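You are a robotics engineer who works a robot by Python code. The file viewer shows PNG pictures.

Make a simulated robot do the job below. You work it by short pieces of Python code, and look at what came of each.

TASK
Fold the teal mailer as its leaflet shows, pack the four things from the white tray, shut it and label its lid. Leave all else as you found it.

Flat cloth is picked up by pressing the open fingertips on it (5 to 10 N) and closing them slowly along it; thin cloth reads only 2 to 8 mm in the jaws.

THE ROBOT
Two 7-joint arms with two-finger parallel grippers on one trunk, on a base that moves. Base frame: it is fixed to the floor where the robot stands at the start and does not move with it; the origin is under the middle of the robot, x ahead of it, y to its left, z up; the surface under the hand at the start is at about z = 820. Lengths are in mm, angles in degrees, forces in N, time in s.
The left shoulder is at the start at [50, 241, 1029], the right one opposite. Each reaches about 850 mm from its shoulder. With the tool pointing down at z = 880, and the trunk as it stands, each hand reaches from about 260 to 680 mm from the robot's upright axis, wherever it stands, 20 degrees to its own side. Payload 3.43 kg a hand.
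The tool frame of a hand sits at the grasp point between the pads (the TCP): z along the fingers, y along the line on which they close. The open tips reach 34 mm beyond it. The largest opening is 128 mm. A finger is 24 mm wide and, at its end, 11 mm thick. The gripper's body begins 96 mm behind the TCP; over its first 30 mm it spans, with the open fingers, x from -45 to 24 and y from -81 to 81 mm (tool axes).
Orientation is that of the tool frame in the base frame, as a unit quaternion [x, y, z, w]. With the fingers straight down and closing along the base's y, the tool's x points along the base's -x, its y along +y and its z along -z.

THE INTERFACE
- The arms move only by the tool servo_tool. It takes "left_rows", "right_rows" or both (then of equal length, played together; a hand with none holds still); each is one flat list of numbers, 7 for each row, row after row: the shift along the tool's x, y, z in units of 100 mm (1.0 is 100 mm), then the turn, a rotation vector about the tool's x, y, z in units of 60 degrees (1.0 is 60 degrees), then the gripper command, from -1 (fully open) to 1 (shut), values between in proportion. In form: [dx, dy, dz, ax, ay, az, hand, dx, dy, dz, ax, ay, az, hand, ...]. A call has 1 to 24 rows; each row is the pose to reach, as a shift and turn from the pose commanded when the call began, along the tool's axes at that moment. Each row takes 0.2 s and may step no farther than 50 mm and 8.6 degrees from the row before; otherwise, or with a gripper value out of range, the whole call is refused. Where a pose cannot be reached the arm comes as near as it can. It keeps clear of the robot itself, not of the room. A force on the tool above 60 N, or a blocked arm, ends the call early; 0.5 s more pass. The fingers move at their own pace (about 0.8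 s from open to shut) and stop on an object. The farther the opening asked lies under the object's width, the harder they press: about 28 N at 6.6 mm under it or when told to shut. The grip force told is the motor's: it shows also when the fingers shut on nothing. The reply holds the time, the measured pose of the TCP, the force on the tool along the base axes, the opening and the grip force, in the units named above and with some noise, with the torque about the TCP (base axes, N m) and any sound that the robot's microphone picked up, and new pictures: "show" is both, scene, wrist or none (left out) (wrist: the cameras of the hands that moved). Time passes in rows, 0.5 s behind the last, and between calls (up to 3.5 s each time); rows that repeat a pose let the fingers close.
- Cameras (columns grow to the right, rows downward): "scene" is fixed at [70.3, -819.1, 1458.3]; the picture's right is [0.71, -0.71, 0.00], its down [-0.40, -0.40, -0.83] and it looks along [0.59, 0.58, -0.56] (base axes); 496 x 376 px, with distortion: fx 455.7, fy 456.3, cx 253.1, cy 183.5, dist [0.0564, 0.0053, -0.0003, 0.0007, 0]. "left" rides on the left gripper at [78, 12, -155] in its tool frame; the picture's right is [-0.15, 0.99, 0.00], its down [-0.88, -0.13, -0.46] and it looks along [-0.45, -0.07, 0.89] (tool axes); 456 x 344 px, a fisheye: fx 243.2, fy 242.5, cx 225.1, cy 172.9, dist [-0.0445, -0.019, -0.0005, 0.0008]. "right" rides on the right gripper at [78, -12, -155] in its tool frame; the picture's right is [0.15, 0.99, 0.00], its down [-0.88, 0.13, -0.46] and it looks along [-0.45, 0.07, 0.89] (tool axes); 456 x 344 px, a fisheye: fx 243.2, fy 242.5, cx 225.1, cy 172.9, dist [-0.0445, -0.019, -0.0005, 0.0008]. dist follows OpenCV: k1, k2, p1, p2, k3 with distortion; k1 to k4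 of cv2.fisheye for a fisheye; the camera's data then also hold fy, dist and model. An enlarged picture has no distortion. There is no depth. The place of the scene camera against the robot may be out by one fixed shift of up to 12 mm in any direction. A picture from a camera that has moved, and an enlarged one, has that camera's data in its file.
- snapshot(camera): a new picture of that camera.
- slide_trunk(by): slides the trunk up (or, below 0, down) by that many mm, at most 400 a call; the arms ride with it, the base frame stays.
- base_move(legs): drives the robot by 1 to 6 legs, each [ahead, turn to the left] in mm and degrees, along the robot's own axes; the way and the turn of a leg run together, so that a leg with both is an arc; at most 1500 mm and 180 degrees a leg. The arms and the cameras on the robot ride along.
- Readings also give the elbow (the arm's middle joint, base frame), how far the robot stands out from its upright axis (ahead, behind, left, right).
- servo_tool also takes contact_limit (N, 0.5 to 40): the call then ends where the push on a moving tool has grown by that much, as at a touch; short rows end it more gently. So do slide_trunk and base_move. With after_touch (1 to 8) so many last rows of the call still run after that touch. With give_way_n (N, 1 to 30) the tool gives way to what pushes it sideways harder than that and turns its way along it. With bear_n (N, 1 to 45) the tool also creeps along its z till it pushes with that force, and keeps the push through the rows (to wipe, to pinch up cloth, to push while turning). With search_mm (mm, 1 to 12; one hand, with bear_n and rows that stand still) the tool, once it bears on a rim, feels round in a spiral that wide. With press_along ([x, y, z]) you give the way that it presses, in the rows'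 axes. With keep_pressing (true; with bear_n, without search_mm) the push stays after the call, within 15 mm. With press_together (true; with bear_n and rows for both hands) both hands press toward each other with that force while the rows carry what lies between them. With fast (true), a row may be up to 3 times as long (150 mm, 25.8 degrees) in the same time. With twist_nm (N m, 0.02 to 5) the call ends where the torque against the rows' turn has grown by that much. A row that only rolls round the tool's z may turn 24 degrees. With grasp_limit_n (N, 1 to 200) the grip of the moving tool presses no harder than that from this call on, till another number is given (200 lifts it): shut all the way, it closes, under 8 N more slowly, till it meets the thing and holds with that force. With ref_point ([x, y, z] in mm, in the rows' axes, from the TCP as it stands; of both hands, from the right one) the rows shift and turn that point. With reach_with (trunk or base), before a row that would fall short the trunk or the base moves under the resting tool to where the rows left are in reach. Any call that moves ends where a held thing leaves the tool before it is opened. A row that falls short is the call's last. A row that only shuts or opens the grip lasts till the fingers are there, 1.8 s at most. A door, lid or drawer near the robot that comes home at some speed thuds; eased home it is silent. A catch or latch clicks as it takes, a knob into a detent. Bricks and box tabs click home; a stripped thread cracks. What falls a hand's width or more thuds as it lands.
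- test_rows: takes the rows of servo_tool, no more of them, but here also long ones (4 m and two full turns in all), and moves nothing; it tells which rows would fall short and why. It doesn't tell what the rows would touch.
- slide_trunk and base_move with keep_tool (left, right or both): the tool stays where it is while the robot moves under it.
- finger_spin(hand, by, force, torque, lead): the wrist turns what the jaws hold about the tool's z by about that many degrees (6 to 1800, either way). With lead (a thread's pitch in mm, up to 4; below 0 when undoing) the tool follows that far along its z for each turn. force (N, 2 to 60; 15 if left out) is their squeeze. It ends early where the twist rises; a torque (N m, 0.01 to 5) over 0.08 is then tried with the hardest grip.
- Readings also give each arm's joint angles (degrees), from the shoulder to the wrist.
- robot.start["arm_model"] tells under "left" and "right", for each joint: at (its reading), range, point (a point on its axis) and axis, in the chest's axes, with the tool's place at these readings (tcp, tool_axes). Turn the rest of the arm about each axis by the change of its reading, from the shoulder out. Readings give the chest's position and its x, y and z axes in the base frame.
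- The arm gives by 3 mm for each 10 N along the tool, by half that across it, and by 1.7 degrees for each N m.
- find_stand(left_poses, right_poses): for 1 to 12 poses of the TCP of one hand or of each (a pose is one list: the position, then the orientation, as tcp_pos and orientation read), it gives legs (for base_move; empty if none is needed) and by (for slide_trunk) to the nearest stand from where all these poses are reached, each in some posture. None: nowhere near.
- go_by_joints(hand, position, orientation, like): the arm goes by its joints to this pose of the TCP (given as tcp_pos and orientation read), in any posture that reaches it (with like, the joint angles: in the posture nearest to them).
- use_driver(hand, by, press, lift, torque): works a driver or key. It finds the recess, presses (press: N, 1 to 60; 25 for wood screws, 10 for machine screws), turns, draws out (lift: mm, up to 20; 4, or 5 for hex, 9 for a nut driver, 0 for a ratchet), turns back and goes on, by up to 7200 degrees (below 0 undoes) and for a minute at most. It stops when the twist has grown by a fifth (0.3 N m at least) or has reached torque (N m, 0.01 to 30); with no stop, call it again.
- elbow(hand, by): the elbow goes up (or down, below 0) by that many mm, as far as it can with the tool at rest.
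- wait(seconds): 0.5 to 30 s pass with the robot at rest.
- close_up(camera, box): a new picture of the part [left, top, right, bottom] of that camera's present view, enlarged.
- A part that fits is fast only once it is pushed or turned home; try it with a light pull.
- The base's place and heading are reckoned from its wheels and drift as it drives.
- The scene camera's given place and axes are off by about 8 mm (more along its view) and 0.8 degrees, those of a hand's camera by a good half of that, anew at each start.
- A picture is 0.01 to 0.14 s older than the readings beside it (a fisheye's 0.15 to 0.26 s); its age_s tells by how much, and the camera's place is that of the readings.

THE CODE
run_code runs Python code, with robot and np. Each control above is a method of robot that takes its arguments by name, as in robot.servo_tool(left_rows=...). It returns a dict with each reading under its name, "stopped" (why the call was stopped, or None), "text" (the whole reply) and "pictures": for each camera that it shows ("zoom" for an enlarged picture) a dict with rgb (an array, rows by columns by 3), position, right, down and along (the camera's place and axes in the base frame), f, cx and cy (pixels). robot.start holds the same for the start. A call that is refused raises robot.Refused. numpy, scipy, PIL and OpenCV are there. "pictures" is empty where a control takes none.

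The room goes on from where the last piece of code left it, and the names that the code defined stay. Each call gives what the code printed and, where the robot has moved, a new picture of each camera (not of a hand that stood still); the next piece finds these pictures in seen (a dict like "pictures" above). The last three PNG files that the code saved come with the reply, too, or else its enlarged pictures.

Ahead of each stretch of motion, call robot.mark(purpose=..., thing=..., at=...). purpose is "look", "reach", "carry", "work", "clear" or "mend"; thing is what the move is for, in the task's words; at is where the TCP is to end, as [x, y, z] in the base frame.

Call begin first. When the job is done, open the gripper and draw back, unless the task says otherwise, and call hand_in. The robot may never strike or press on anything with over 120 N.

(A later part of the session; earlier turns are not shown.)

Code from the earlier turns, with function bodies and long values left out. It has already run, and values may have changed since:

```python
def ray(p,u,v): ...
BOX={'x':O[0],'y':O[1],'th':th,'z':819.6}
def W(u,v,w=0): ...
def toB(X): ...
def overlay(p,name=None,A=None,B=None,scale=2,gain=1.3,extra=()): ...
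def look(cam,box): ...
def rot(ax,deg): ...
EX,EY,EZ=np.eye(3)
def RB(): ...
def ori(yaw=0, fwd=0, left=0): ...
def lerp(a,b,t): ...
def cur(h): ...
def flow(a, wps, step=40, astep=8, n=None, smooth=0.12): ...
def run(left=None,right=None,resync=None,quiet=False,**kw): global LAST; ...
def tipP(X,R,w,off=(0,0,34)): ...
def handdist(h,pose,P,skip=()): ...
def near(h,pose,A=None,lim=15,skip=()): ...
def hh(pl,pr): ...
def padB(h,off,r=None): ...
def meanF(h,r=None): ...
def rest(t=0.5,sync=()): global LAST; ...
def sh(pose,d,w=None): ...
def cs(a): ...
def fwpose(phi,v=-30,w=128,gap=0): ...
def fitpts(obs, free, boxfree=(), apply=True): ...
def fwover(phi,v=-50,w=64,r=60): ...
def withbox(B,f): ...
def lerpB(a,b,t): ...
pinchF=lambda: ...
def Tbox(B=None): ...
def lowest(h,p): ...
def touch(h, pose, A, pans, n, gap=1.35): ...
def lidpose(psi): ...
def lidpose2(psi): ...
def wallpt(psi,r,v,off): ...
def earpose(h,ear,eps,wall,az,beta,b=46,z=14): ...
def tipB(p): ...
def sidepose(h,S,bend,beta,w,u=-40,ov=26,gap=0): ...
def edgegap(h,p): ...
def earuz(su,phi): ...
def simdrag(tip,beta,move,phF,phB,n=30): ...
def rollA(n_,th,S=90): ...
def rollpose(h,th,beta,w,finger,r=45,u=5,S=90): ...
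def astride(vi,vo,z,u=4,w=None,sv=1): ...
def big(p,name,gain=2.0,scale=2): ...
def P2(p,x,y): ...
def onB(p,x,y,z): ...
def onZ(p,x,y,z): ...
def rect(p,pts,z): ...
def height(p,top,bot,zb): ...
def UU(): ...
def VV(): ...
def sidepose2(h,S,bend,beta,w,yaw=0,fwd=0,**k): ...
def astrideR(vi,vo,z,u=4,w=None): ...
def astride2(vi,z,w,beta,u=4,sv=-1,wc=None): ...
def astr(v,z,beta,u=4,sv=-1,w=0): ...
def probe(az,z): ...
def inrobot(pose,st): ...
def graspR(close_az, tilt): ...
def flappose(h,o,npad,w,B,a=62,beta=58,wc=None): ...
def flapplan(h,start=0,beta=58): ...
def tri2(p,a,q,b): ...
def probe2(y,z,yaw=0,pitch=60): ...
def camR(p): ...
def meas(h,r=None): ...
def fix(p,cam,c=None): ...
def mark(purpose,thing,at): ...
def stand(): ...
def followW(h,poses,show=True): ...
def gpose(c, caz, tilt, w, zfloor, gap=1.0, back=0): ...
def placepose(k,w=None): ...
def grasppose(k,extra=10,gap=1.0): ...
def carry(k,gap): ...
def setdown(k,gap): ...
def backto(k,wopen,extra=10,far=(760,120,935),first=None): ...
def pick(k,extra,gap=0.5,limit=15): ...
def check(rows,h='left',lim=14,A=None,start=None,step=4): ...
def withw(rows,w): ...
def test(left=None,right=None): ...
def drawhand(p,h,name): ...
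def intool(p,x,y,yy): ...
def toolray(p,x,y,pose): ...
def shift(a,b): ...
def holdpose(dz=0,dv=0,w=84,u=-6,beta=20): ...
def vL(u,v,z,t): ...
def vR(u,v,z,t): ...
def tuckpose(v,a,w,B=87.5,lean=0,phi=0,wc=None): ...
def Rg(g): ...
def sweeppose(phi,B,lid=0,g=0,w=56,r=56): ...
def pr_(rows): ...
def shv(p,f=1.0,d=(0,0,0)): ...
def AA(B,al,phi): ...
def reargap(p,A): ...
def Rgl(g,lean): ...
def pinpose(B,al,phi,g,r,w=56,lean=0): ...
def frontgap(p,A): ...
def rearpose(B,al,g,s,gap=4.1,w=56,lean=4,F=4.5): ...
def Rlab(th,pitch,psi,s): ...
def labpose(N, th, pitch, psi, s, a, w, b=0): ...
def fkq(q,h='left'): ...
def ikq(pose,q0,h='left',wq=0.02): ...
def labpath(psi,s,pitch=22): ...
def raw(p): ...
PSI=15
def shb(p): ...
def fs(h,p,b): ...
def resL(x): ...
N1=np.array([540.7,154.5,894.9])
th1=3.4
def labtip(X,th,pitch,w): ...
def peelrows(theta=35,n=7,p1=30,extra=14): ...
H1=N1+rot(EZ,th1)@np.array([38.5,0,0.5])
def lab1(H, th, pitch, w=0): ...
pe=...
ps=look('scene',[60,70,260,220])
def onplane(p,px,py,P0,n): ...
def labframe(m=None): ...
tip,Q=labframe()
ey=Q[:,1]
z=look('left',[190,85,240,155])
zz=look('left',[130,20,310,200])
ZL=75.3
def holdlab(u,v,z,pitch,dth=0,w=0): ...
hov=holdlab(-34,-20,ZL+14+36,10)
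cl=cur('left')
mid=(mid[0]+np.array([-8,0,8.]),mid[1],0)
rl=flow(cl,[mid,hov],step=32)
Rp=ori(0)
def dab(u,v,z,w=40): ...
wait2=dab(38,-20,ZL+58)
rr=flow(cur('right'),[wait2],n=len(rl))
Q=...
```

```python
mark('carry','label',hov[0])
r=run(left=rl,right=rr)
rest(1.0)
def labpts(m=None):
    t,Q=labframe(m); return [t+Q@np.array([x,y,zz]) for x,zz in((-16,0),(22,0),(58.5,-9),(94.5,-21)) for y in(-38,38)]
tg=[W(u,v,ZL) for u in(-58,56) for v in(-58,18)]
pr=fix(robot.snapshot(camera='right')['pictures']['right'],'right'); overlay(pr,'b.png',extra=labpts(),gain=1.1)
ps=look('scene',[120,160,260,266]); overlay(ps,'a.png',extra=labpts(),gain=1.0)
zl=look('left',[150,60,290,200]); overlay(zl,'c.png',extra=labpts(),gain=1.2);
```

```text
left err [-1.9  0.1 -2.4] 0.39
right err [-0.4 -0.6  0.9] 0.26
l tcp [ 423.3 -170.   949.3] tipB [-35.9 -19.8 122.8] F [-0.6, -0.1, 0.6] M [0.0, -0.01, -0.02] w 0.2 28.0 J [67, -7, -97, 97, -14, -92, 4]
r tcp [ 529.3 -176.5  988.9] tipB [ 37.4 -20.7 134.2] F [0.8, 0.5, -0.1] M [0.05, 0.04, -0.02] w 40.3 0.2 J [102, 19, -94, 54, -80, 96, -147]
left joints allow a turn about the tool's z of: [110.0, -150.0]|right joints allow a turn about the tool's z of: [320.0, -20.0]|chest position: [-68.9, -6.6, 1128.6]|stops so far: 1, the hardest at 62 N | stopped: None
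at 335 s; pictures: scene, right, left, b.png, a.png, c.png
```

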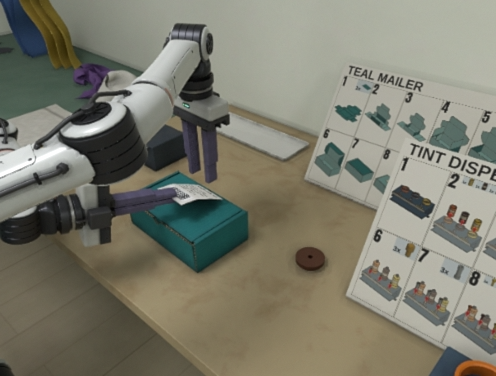

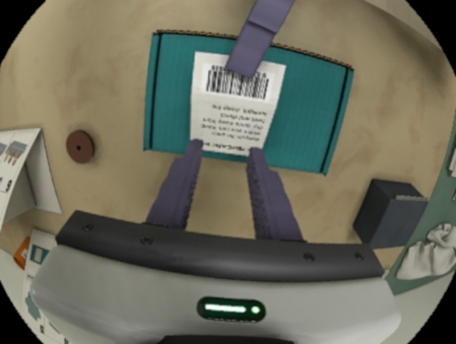

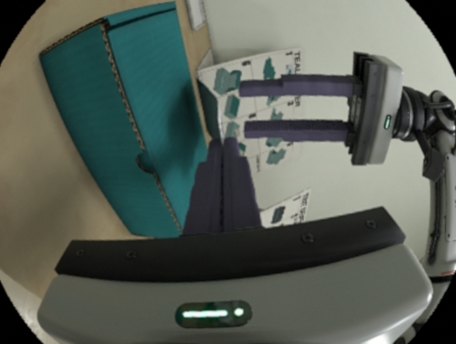

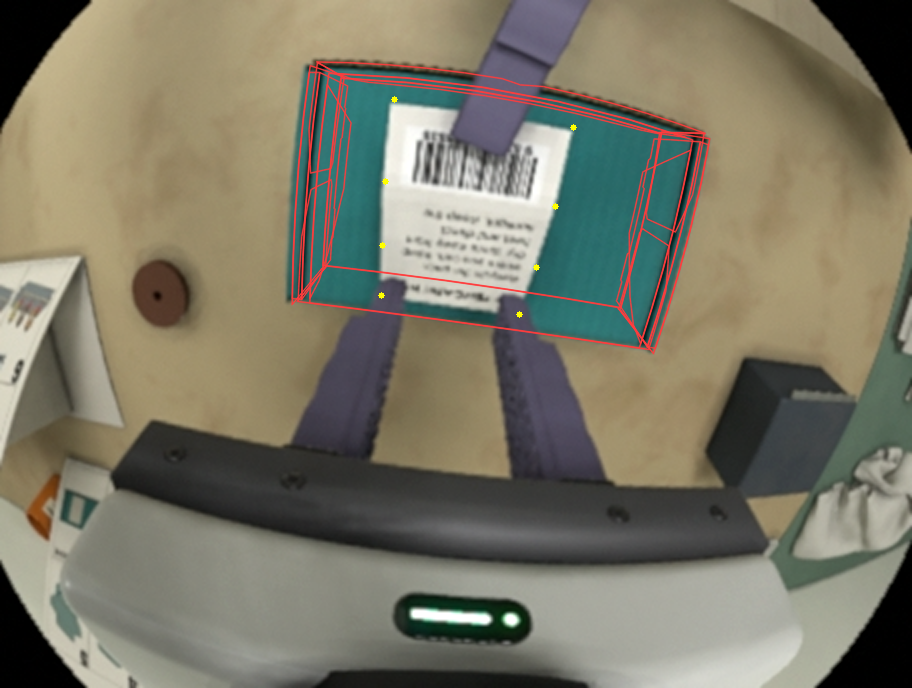

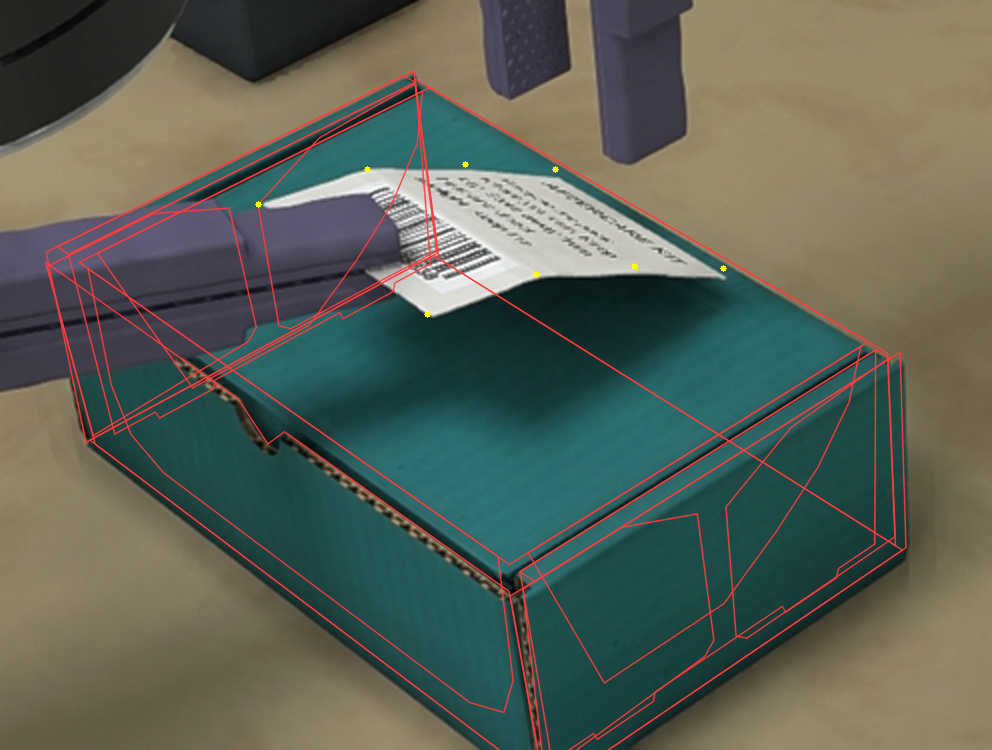

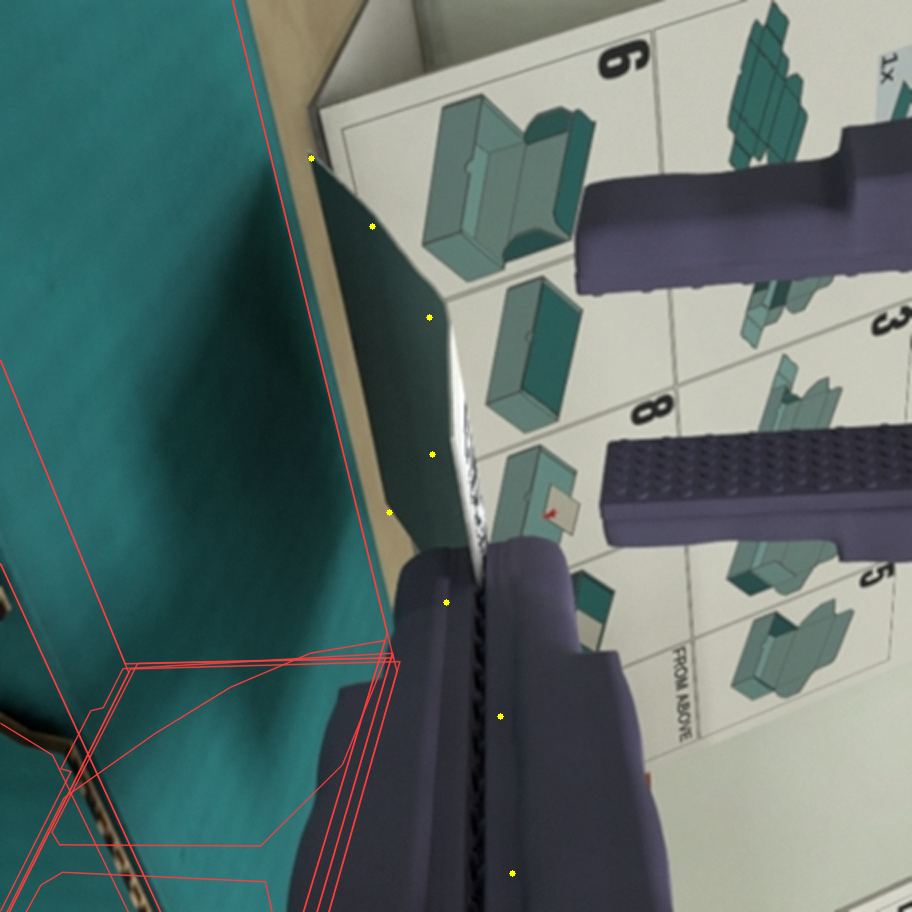

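```python
zr=look('right',[135,0,365,200]); big(zr,'a.png',1.2)
ps=look('scene',[120,160,260,266])
```

```text
at 335 s; pictures: a.png
```

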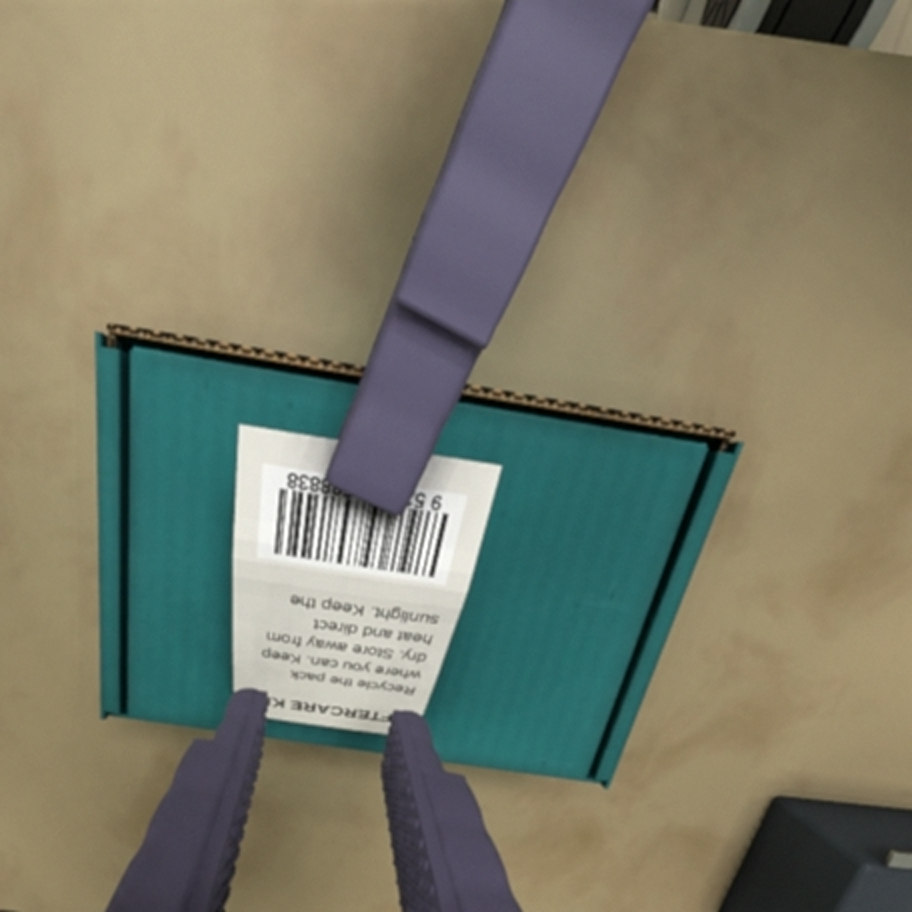

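```python
Z0=BOX['z']
t,Q=labframe(); print('tip',toB(t).round(1))
for nm,q,z in (('lid FR',(132,347),75),('lid FL',(707,443),75),('lid BR',(128,716),75),('lid BL',(589,777),75),
               ('lab nr',(238,424),toB(t+Q@np.array([-16,0,0]))[2]),('lab nl',(502,465),toB(t+Q@np.array([-16,0,0]))[2]),('far a',(268,720),85),('far b',(387,735),85),('edge r',(232,690),92),('edge l',(424,712),92)):
    print(nm,toB(onZ(zr,*q,Z0+z)).round(1))
print('scene/right nr',toB(tri2(ps,(430,316),zr,(238,424))[0]).round(1),'nl',toB(tri2(ps,(260,205),zr,(502,465))[0]).round(1))
print('scene/left far r',toB(tri2(ps,(724,279),zl,(389,512))[0]).round(1),'far l',toB(tri2(ps,(556,176),zl,(311,160))[0]).round(1))
```

```text
tip [-35.9 -19.7 122.9]
lid FR [ -68.1 -103.    75. ]
lid FL [-68.   99.8  75. ]
lid BR [  66.4 -104.    75. ]
lid BL [ 65.7 101.7  75. ]
lab nr [-49.2 -58.8 125.7]
lab nl [-49.7  17.9 125.7]
far a [ 55.4 -43.3  85. ]
far b [54.8  6.8 85. ]
edge r [ 42.  -58.4  92. ]
edge l [40.1 18.5 92. ]
scene/right nr [-50.2 -58.4 124.5] nl [-50.3  18.6 124.6]
scene/left far r [ 53.  -58.1  83.9] far l [52.8 18.  84.9]
at 335 s; pictures: none, as the robot has not moved
```

```python
rest(0.5,sync=('left','right'))
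mt=toB(labframe()[0]); print(mt.round(1))
lay=[holdlab(u,-20.7,z,p) for u,z,p in [(-34.8,119.5,10.3),(-34.3,114,10.3),(-36,108.5,10.5),(-37.6,103,11),(-38.8,97.5,11.5),(-39.4,93.5,12),(-39.5,92.5,12),(-39.5,92.5,12),(-39.5,92.5,12)]]
VP=-20.7
pre_=[dab(38,VP,z) for z in (129,119,108,98,90,84,79,74.5,70.8)]
print([hh(a,b)[0] for a,b in zip(lay,pre_)],lowest('left',lay[-1]),near('left',lay[-1],lim=12))
test(left=lay,right=pre_)
mark('carry','label',lay[-1][0])
r=run(left=lay,right=pre_)
rest(0.5); print(meanF('right'),meanF('left'),padB('right',(0,0,34)),toB(labframe()[0]))
zr=look('right',[135,0,365,200]); big(zr,'b.png',1.2)
ps=look('scene',[120,160,260,266]); big(ps,'a.png',1.1)
zl=look('left',[150,60,290,200]); big(zl,'c.png',1.3)
```

```text
[-35.8 -19.7 122.8]
[56.4, 56.0, 57.6, 59.1, 60.2, 60.7, 60.8, 60.8, 60.8] 39.28611354104646 {'F': (10.2, 'fing'), 'Lid': (8.5, 'fing'), 'T': (10.9, 'fing')}
every row is in reach
left err [1.1 0.6 2.5] 0.13
right err [-0.8  1.7  4.4] 0.45
l tcp [ 421.  -170.3  922.5] tipB [-38.4 -20.   95. ] F [4.2, -1.6, -1.8] M [-0.02, 0.05, 0.0] w 0.2 27.7 J [64, -7, -99, 95, -15, -90, 6]
r tcp [ 528.9 -174.9  929.9] tipB [ 37.4 -18.8  75.2] F [-3.2, 0.2, 10.0] M [-0.2, 0.1, -0.04] w 40.2 0.2 J [96, 21, -96, 58, -83, 90, -145]
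left joints allow a turn about the tool's z of: [100.0, -150.0]|right joints allow a turn about the tool's z of: [320.0, -20.0]|chest position: [-71.0, -6.4, 1130.5]|stops so far: 1, the hardest at 62 N | stopped: None
[-2.70693321  0.50577921 10.11      ] [ 3.43078505 -0.73608013 -1.2       ] [ 37.35888088 -18.81997437  75.10033996] [-38.48209555 -20.03131511  94.87058742]
at 338 s; pictures: scene, right, left, b.png, a.png, c.png
```

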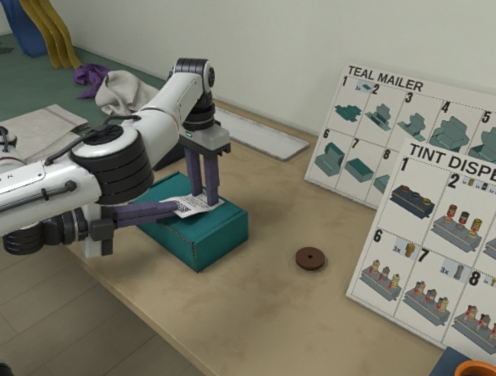

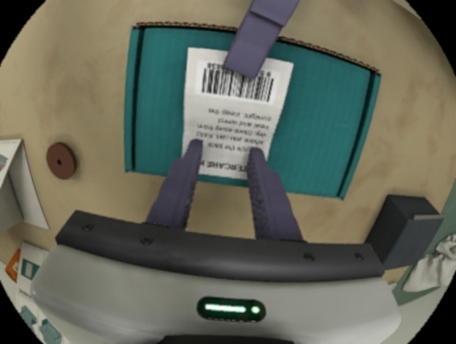

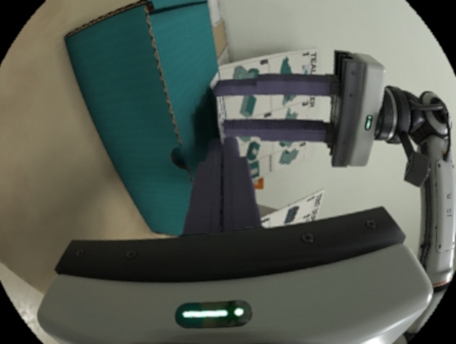

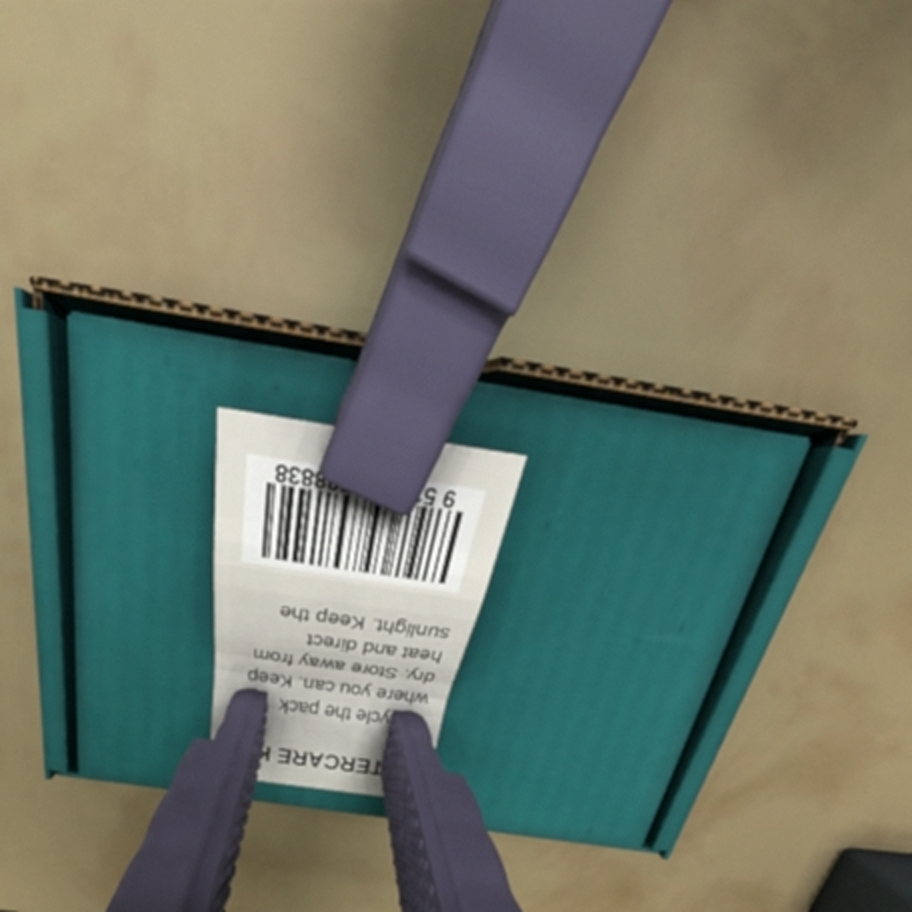

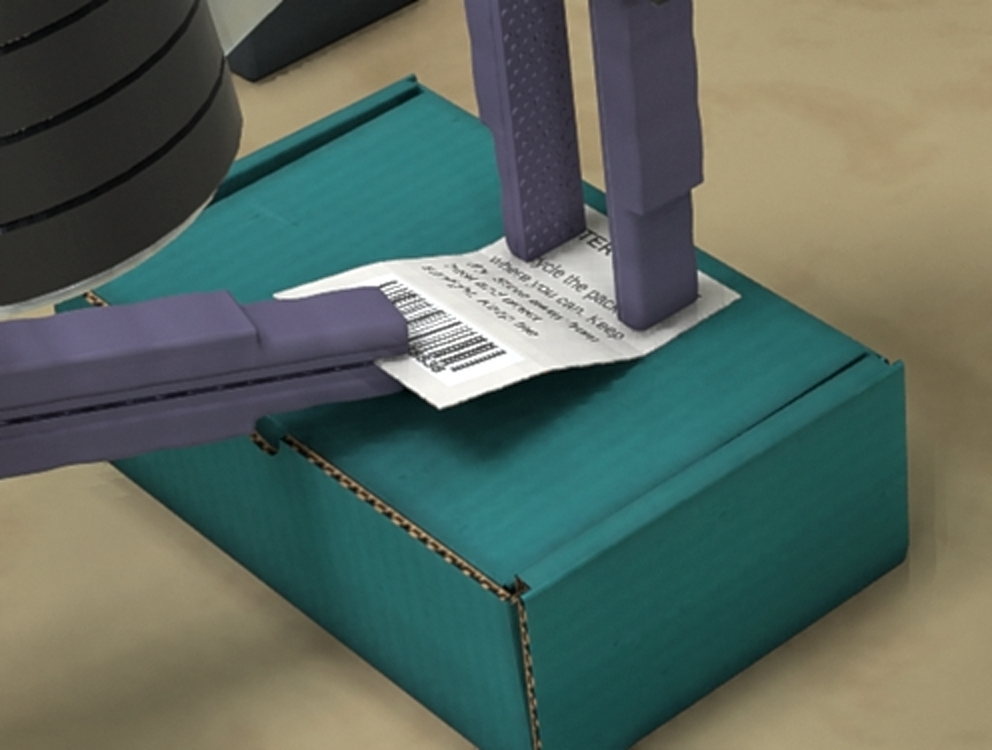

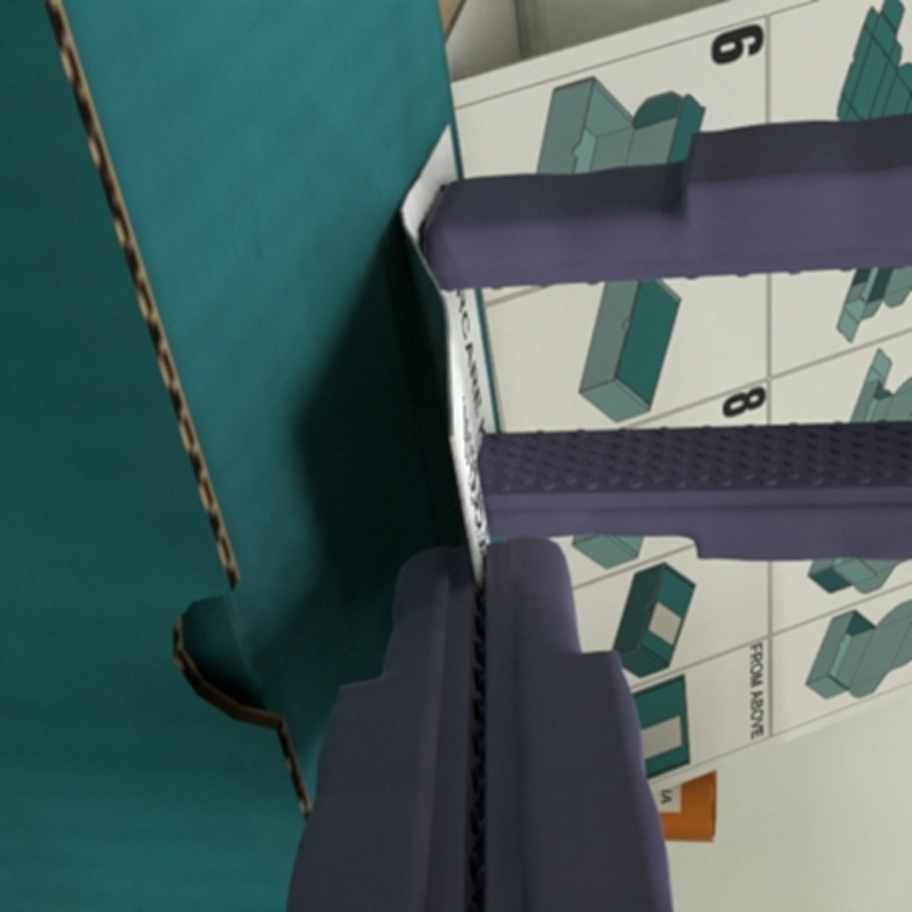

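```python
z=look('left',[238,138,268,186]); big(z,'a.png',1.3); print(z['rgb'].shape)
for nm,q,zz in (('lid BR',(76,775),75),('lid BL',(646,849),75),('far a',(258,781),75.5),('far b',(380,794),75.5),('edge r',(212,735),75.3),('edge l',(438,748),75.3)):
    print(nm,toB(onZ(zr,*q,Z0+zz)).round(1))
```

```text
(456, 456, 3)
lid BR [  67.3 -104.4   75. ]
lid BL [ 67.7 103.3  75. ]
far a [ 60.1 -41.   75.5]
far b [59.   2.1 75.5]
edge r [ 45.1 -58.1  75.3]
edge l [38.7 18.5 75.3]
at 338 s; pictures: a.png
```

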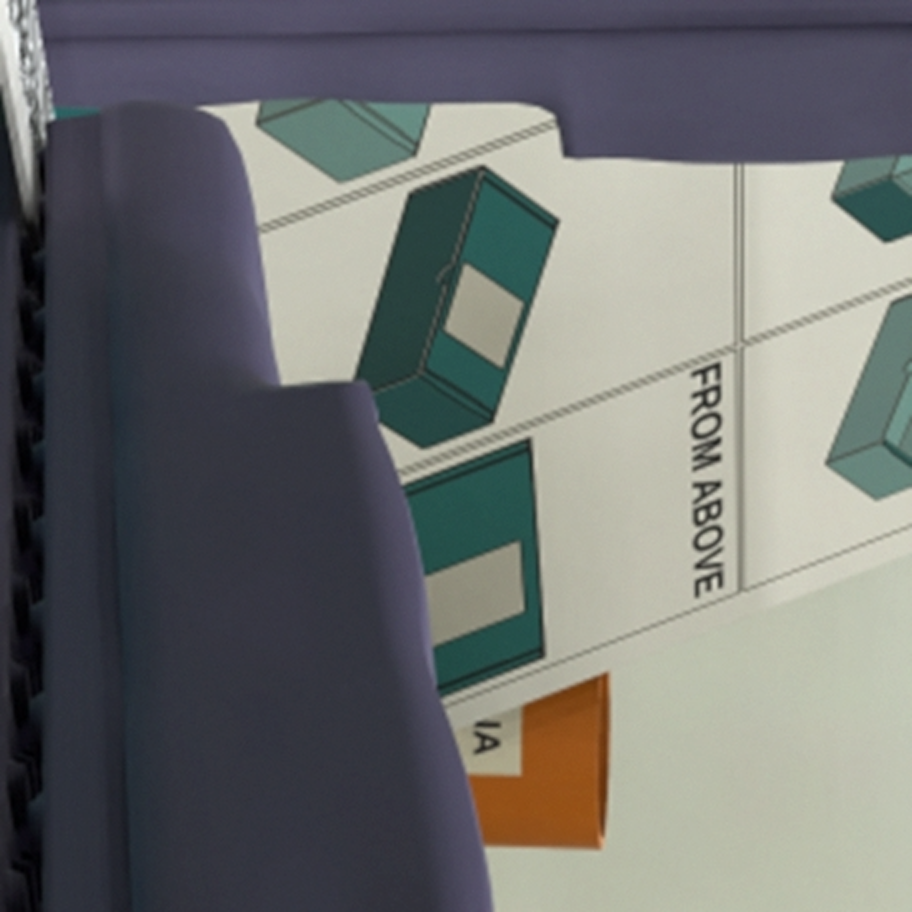

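```python
cl=cur('left'); zt=cl[1][:,2]
opn=sh(cl,zt*0.8,w=9)
rows=[opn]+flow(opn,[sh(opn,-zt*42+EZ*-3,w=10)],n=4)
mark('clear','label',rows[-1][0])
r=run(left=rows,contact_limit=None) if False else run(left=rows)
rest(0.5); print(meanF('right'),meanF('left'))
ps=look('scene',[120,160,260,266]); big(ps,'a.png',1.1)
zl=look('left',[150,60,290,200]); big(zl,'c.png',1.3)
```

```text
left err [0.7 0.  1. ] 0.26
l tcp [ 381.4 -161.3  926.3] tipB [-77.7 -10.1  98.9] F [-0.7, -0.8, -0.5] M [0.01, 0.02, -0.04] w 8.1 0.0 J [63, -7, -101, 102, -16, -97, 6]
r tcp [ 528.9 -174.8  929.4] tipB [ 37.4 -18.8  74.7] F [-2.5, 0.0, 7.9] M [-0.13, -0.01, -0.04] w 40.2 0.0 J [96, 21, -96, 58, -83, 90, -145]
left joints allow a turn about the tool's z of: [100.0, -150.0]|chest position: [-71.3, -6.3, 1130.3]|stops so far: 1, the hardest at 62 N | stopped: None
[-2.49595391  0.17976121  8.63      ] [ 0.30429481 -0.20857773  0.05      ]
at 341 s; pictures: scene, left, a.png, c.png
```

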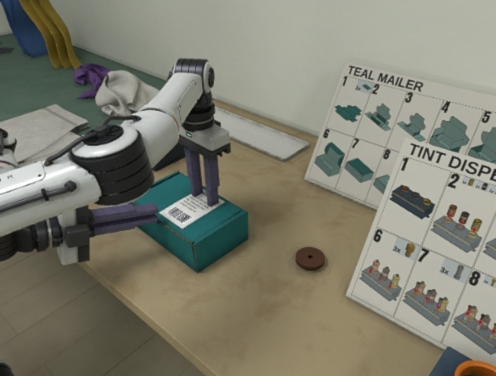

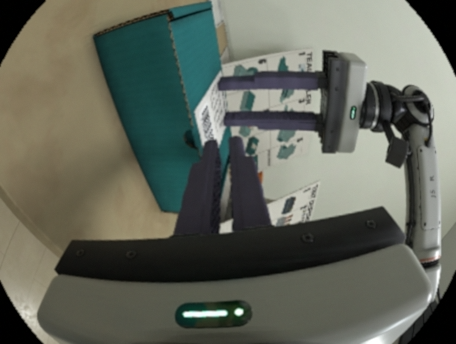

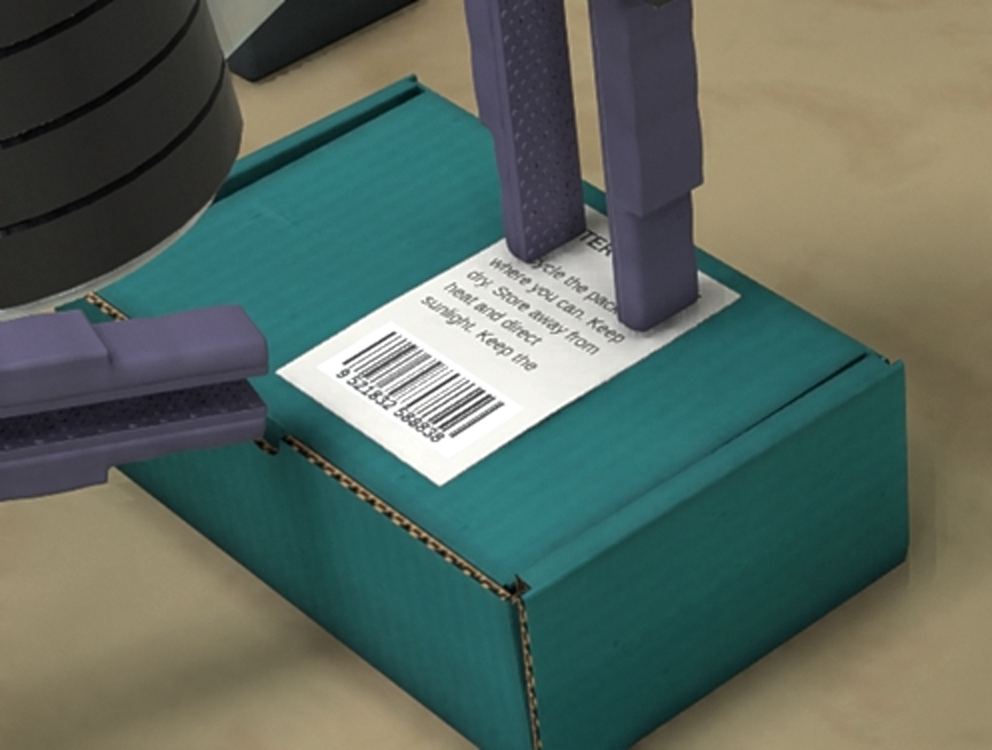

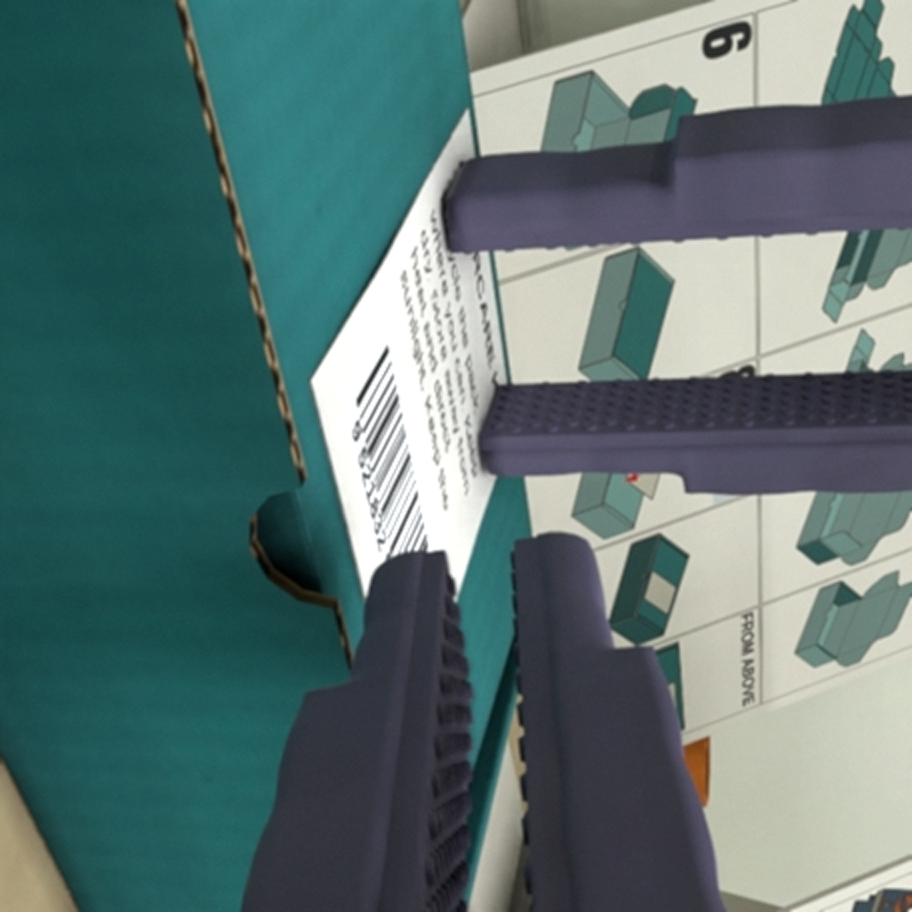

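```python
z=look('left',[185,85,235,135]); big(z,'c.png',1.3)
VP=-21.5
rows=[dab(38,VP,79,34),dab(22,VP,82,30),dab(4,VP,79,28),dab(3,VP,73.5,28),dab(3,VP,68.3,28),dab(3,VP,68.3,28),dab(3,VP,68.3,28),dab(3,VP,68.3,28),
      dab(3,VP,77.5,28),dab(-15,VP,81,28),dab(-34,VP,77.5,28),dab(-35,VP,72,28),dab(-35,VP,67,28),dab(-35,VP,67,28),dab(-35,VP,67,28),dab(-35,VP,67,28)]
cl=cur('left'); zt=cl[1][:,2]
awayL=labtip(W(-125,120,135),BOX['th']-12,22,128)
rl=flow(cl,[sh(cl,np.array([-22,22,8.]),w=40),awayL],n=9)
print([hh(a,b)[0] for a,b in zip(rl+[rl[-1]]*9,rows)],[round(lowest('left',p)) for p in rl]); check(rl,'left',lim=20,start=cl)
test(left=rl,right=rows);
```

```text
[104.7, 96.9, 87.7, 84.9, 78.7, 79.8, 84.1, 89.4, 92.8, 77.6, 62.7, 62.1, 62.0, 62.0, 62.0, 62.0] [47, 53, 61, 69, 70, 69, 67, 66, 65]
0 [-86.  -2. 101.] {'F': (13.7, 'fing'), 'Lid': (17.3, 'fing'), 'T': (17.3, 'fing')}
1 [-95.  14. 106.] {'F': (17.9, 'fing')}
every row is in reach
at 341 s; pictures: scene, c.png
```

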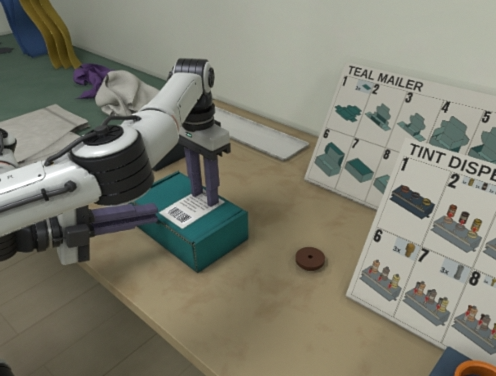

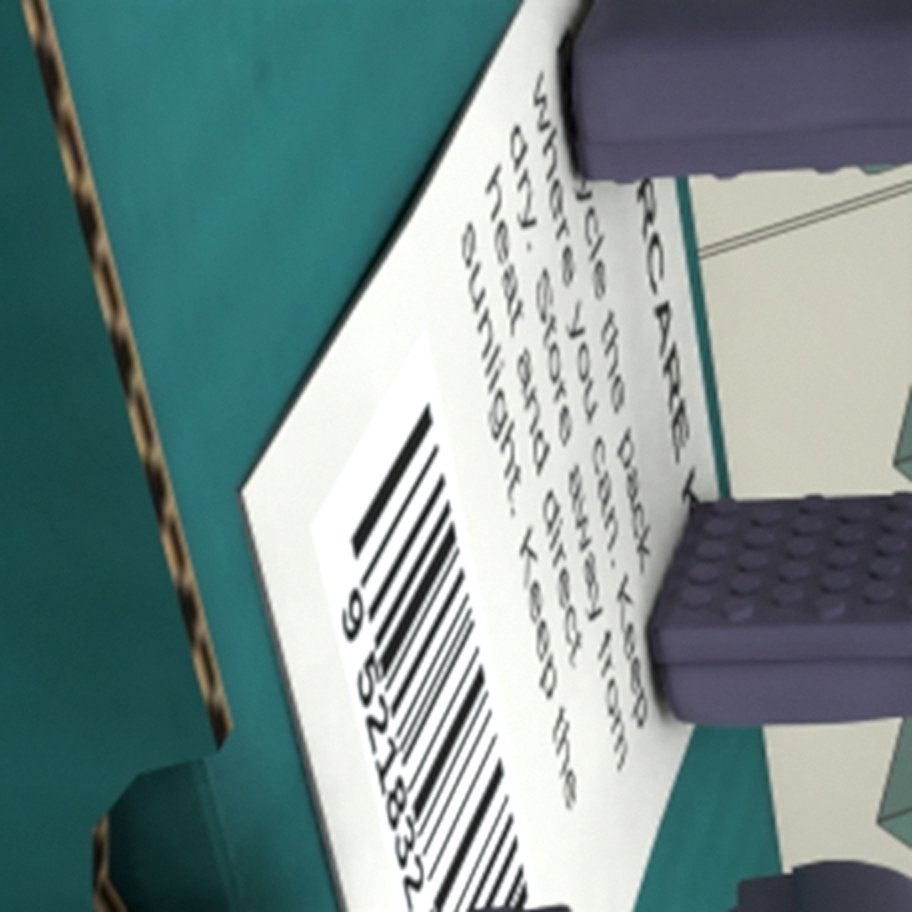

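```python
mark('work','label',rows[7][0])
r=run(left=rl,right=rows[:8]+[rows[7]])
print('mid press',r['right_contact_force'],padB('right',(0,0,34)).round(1))
mark('work','label',rows[-1][0])
if not r['stopped']:
    r=run(right=rows[8:])
    print('near press',r['right_contact_force'],padB('right',(0,0,34)).round(1))
ps=look('scene',[120,160,260,266]); big(ps,'a.png',1.1)
pl=fix(robot.snapshot(camera='left')['pictures']['left'],'left'); big(pl,'c.png',1.3)
zr=look('right',[110,20,390,260]); big(zr,'b.png',1.2)
```

```text
left err [0.3 0.7 0.9] 0.22
right err [0.3 0.5 5.9] 0.72
l tcp [334.8 -25.7 968.9] tipB [-124.7  120.6  136. ] F [-0.4, -0.5, -1.1] M [0.0, 0.01, 0.01] w 127.9 0.0 J [70, 26, -94, 142, -1, -91, 0]
r tcp [ 495.1 -177.9  928.9] tipB [  3.8 -21.1  74.2] F [-2.5, -3.5, 11.2] M [-0.05, -0.05, -0.03] w 28.1 0.0 J [98, 27, -98, 72, -82, 88, -138]
left joints allow a turn about the tool's z of: [190.0, -170.0]|right joints allow a turn about the tool's z of: [310.0, -30.0]|chest position: [-71.4, -6.5, 1130.1]|stops so far: 1, the hardest at 62 N | stopped: None
mid press [-2.5, -3.5, 11.2] [  3.8 -21.1  74.2]
right err [-0.5  0.8  5.4] 0.82
l tcp [334.7 -25.6 968.8] tipB [-124.8  120.7  135.9] F [1.0, -0.6, -0.2] M [0.0, 0.02, 0.0] w 127.9 0.0 J [70, 26, -94, 142, -1, -91, 0]
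r tcp [ 456.3 -178.7  927.1] tipB [-35.  -20.7  72.4] F [-1.5, -1.3, 12.0] M [-0.04, -0.09, 0.0] w 28.1 0.1 J [99, 33, -97, 84, -83, 88, -131]
right joints allow a turn about the tool's z of: [310.0, -40.0]|chest position: [-71.3, -6.4, 1130.1]|stops so far: 1, the hardest at 62 N | stopped: None
near press [-1.5, -1.3, 12.0] [-35.  -20.7  72.4]
at 345 s; pictures: scene, right, left, a.png, c.png, b.png
```

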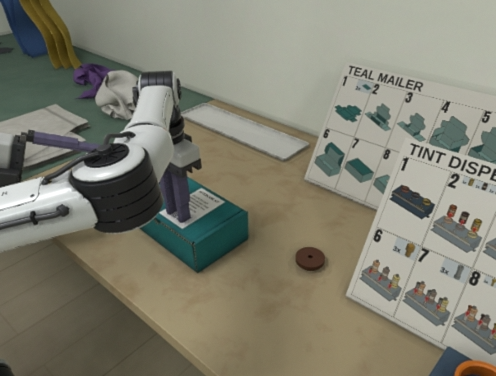

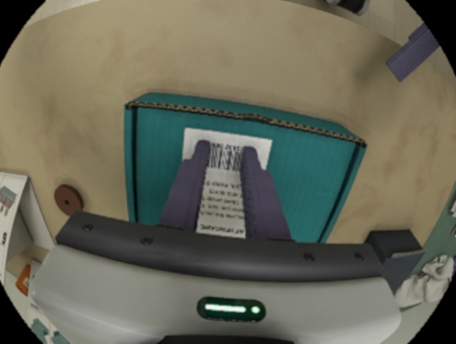

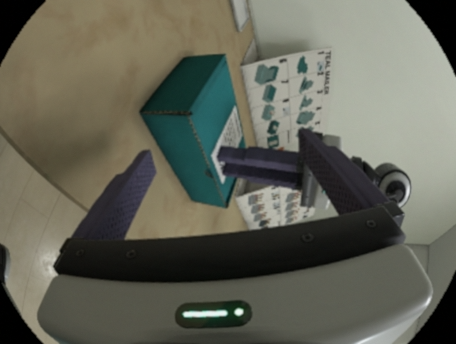

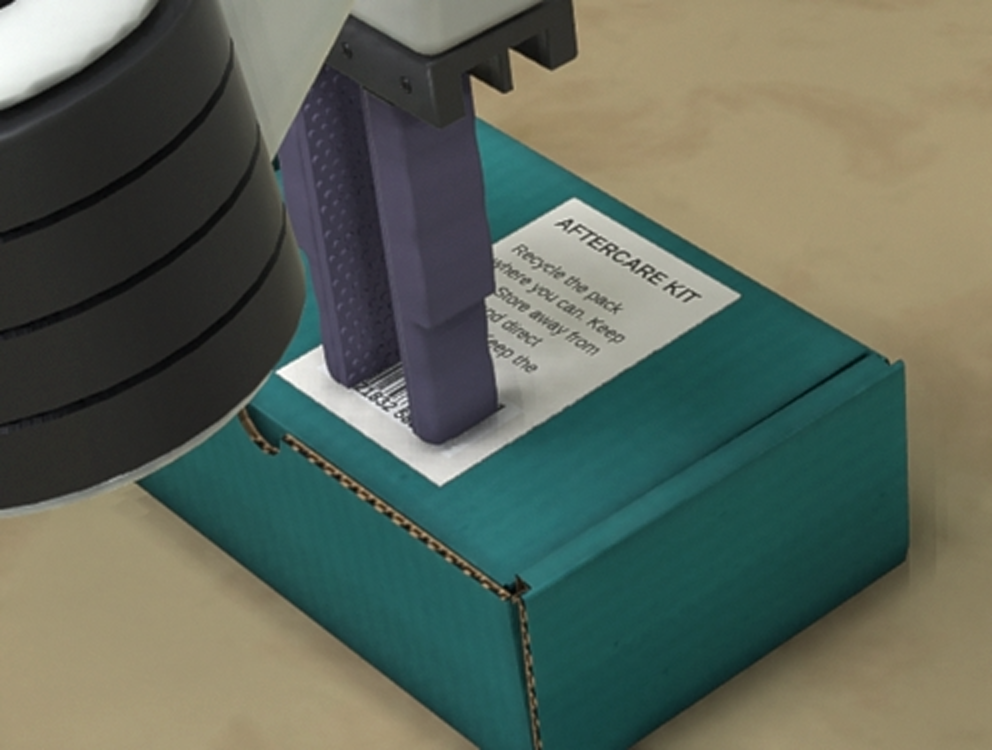

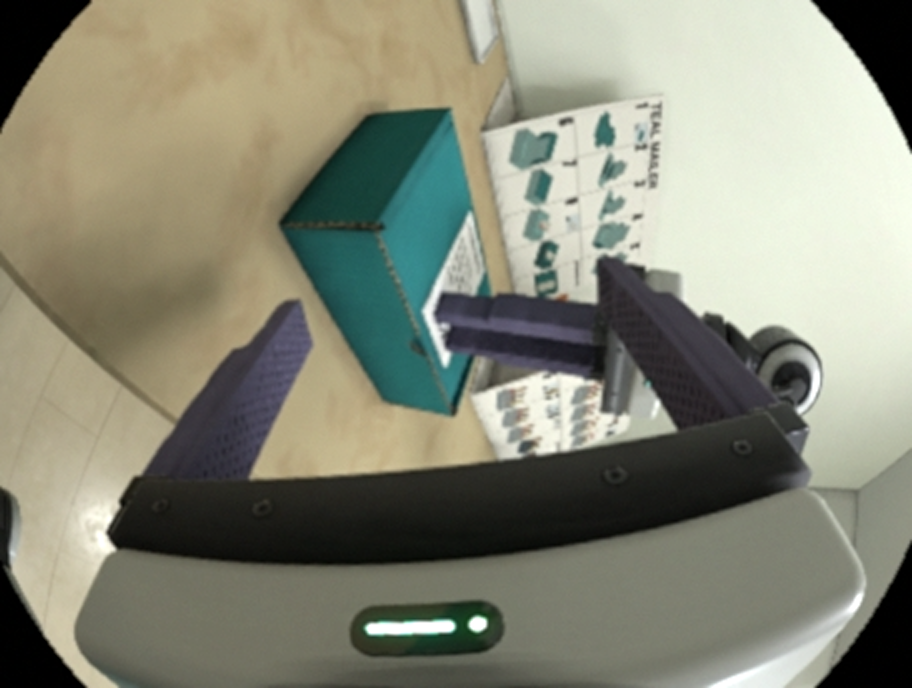

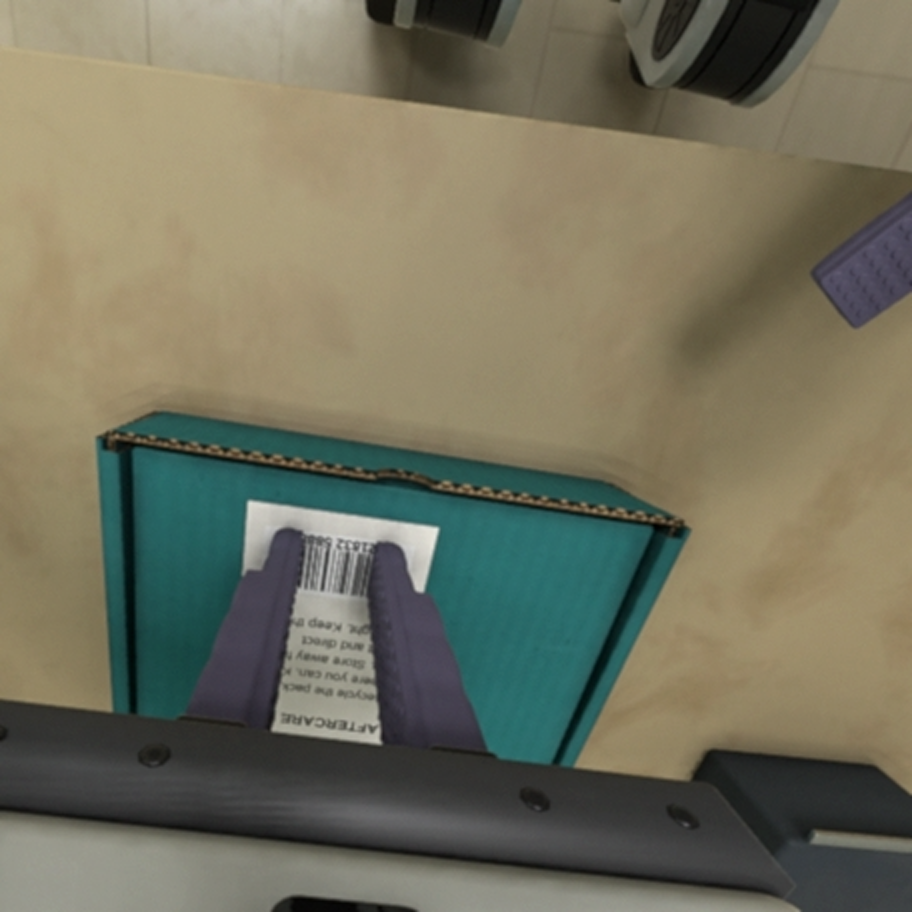

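```python
cr=cur('right'); endR=dab(-45,-75,215,128)
rr=flow(cr,[dab(-35,VP,100,30),endR],step=36)
rr[0]=(rr[0][0],rr[0][1],28)
print([tipB(p) for p in rr],[hh(cur('left'),p)[0] for p in rr])
mark('clear','label',endR[0])
r=run(right=rr)
rest(2.0)
ps=look('scene',[120,160,260,266]); big(ps,'a.png',1.1)
zl=look('left',[185,85,265,205]); big(zl,'c.png',1.3)
zr=look('right',[150,70,370,230]); overlay(zr,'b.png',gain=1.2,extra=[W(u,v,74) for u in(-58,56) for v in(-58,18)]);
```

```text
[array([-35., -22.,  83.]), array([-36., -27., 109.]), array([-38., -37., 134.]), array([-40., -49., 159.]), array([-42., -60., 183.]), array([-44., -70., 204.]), array([-45., -75., 215.])] [62.5, 73.6, 92.9, 107.9, 108.3, 112.4, 113.5]
right err [0.7 0.4 0.3] 0.31
l tcp [334.6 -25.3 969.2] tipB [-124.9  121.   136.3] F [-0.4, 1.0, -0.7] M [0.01, 0.02, 0.0] w 127.9 0.1 J [70, 26, -94, 142, -1, -91, 0]
r tcp [ 449.  -232.9 1070. ] tipB [-44.2 -74.7 215.3] F [0.7, 0.1, 0.6] M [0.01, 0.02, 0.01] w 128.1 0.0 J [112, 37, -92, 78, -75, 104, -139]
right joints allow a turn about the tool's z of: [320.0, -30.0]|chest position: [-69.2, -7.6, 1128.9]|stops so far: 1, the hardest at 62 N | stopped: None
at 348 s; pictures: scene, right, a.png, c.png, b.png
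```

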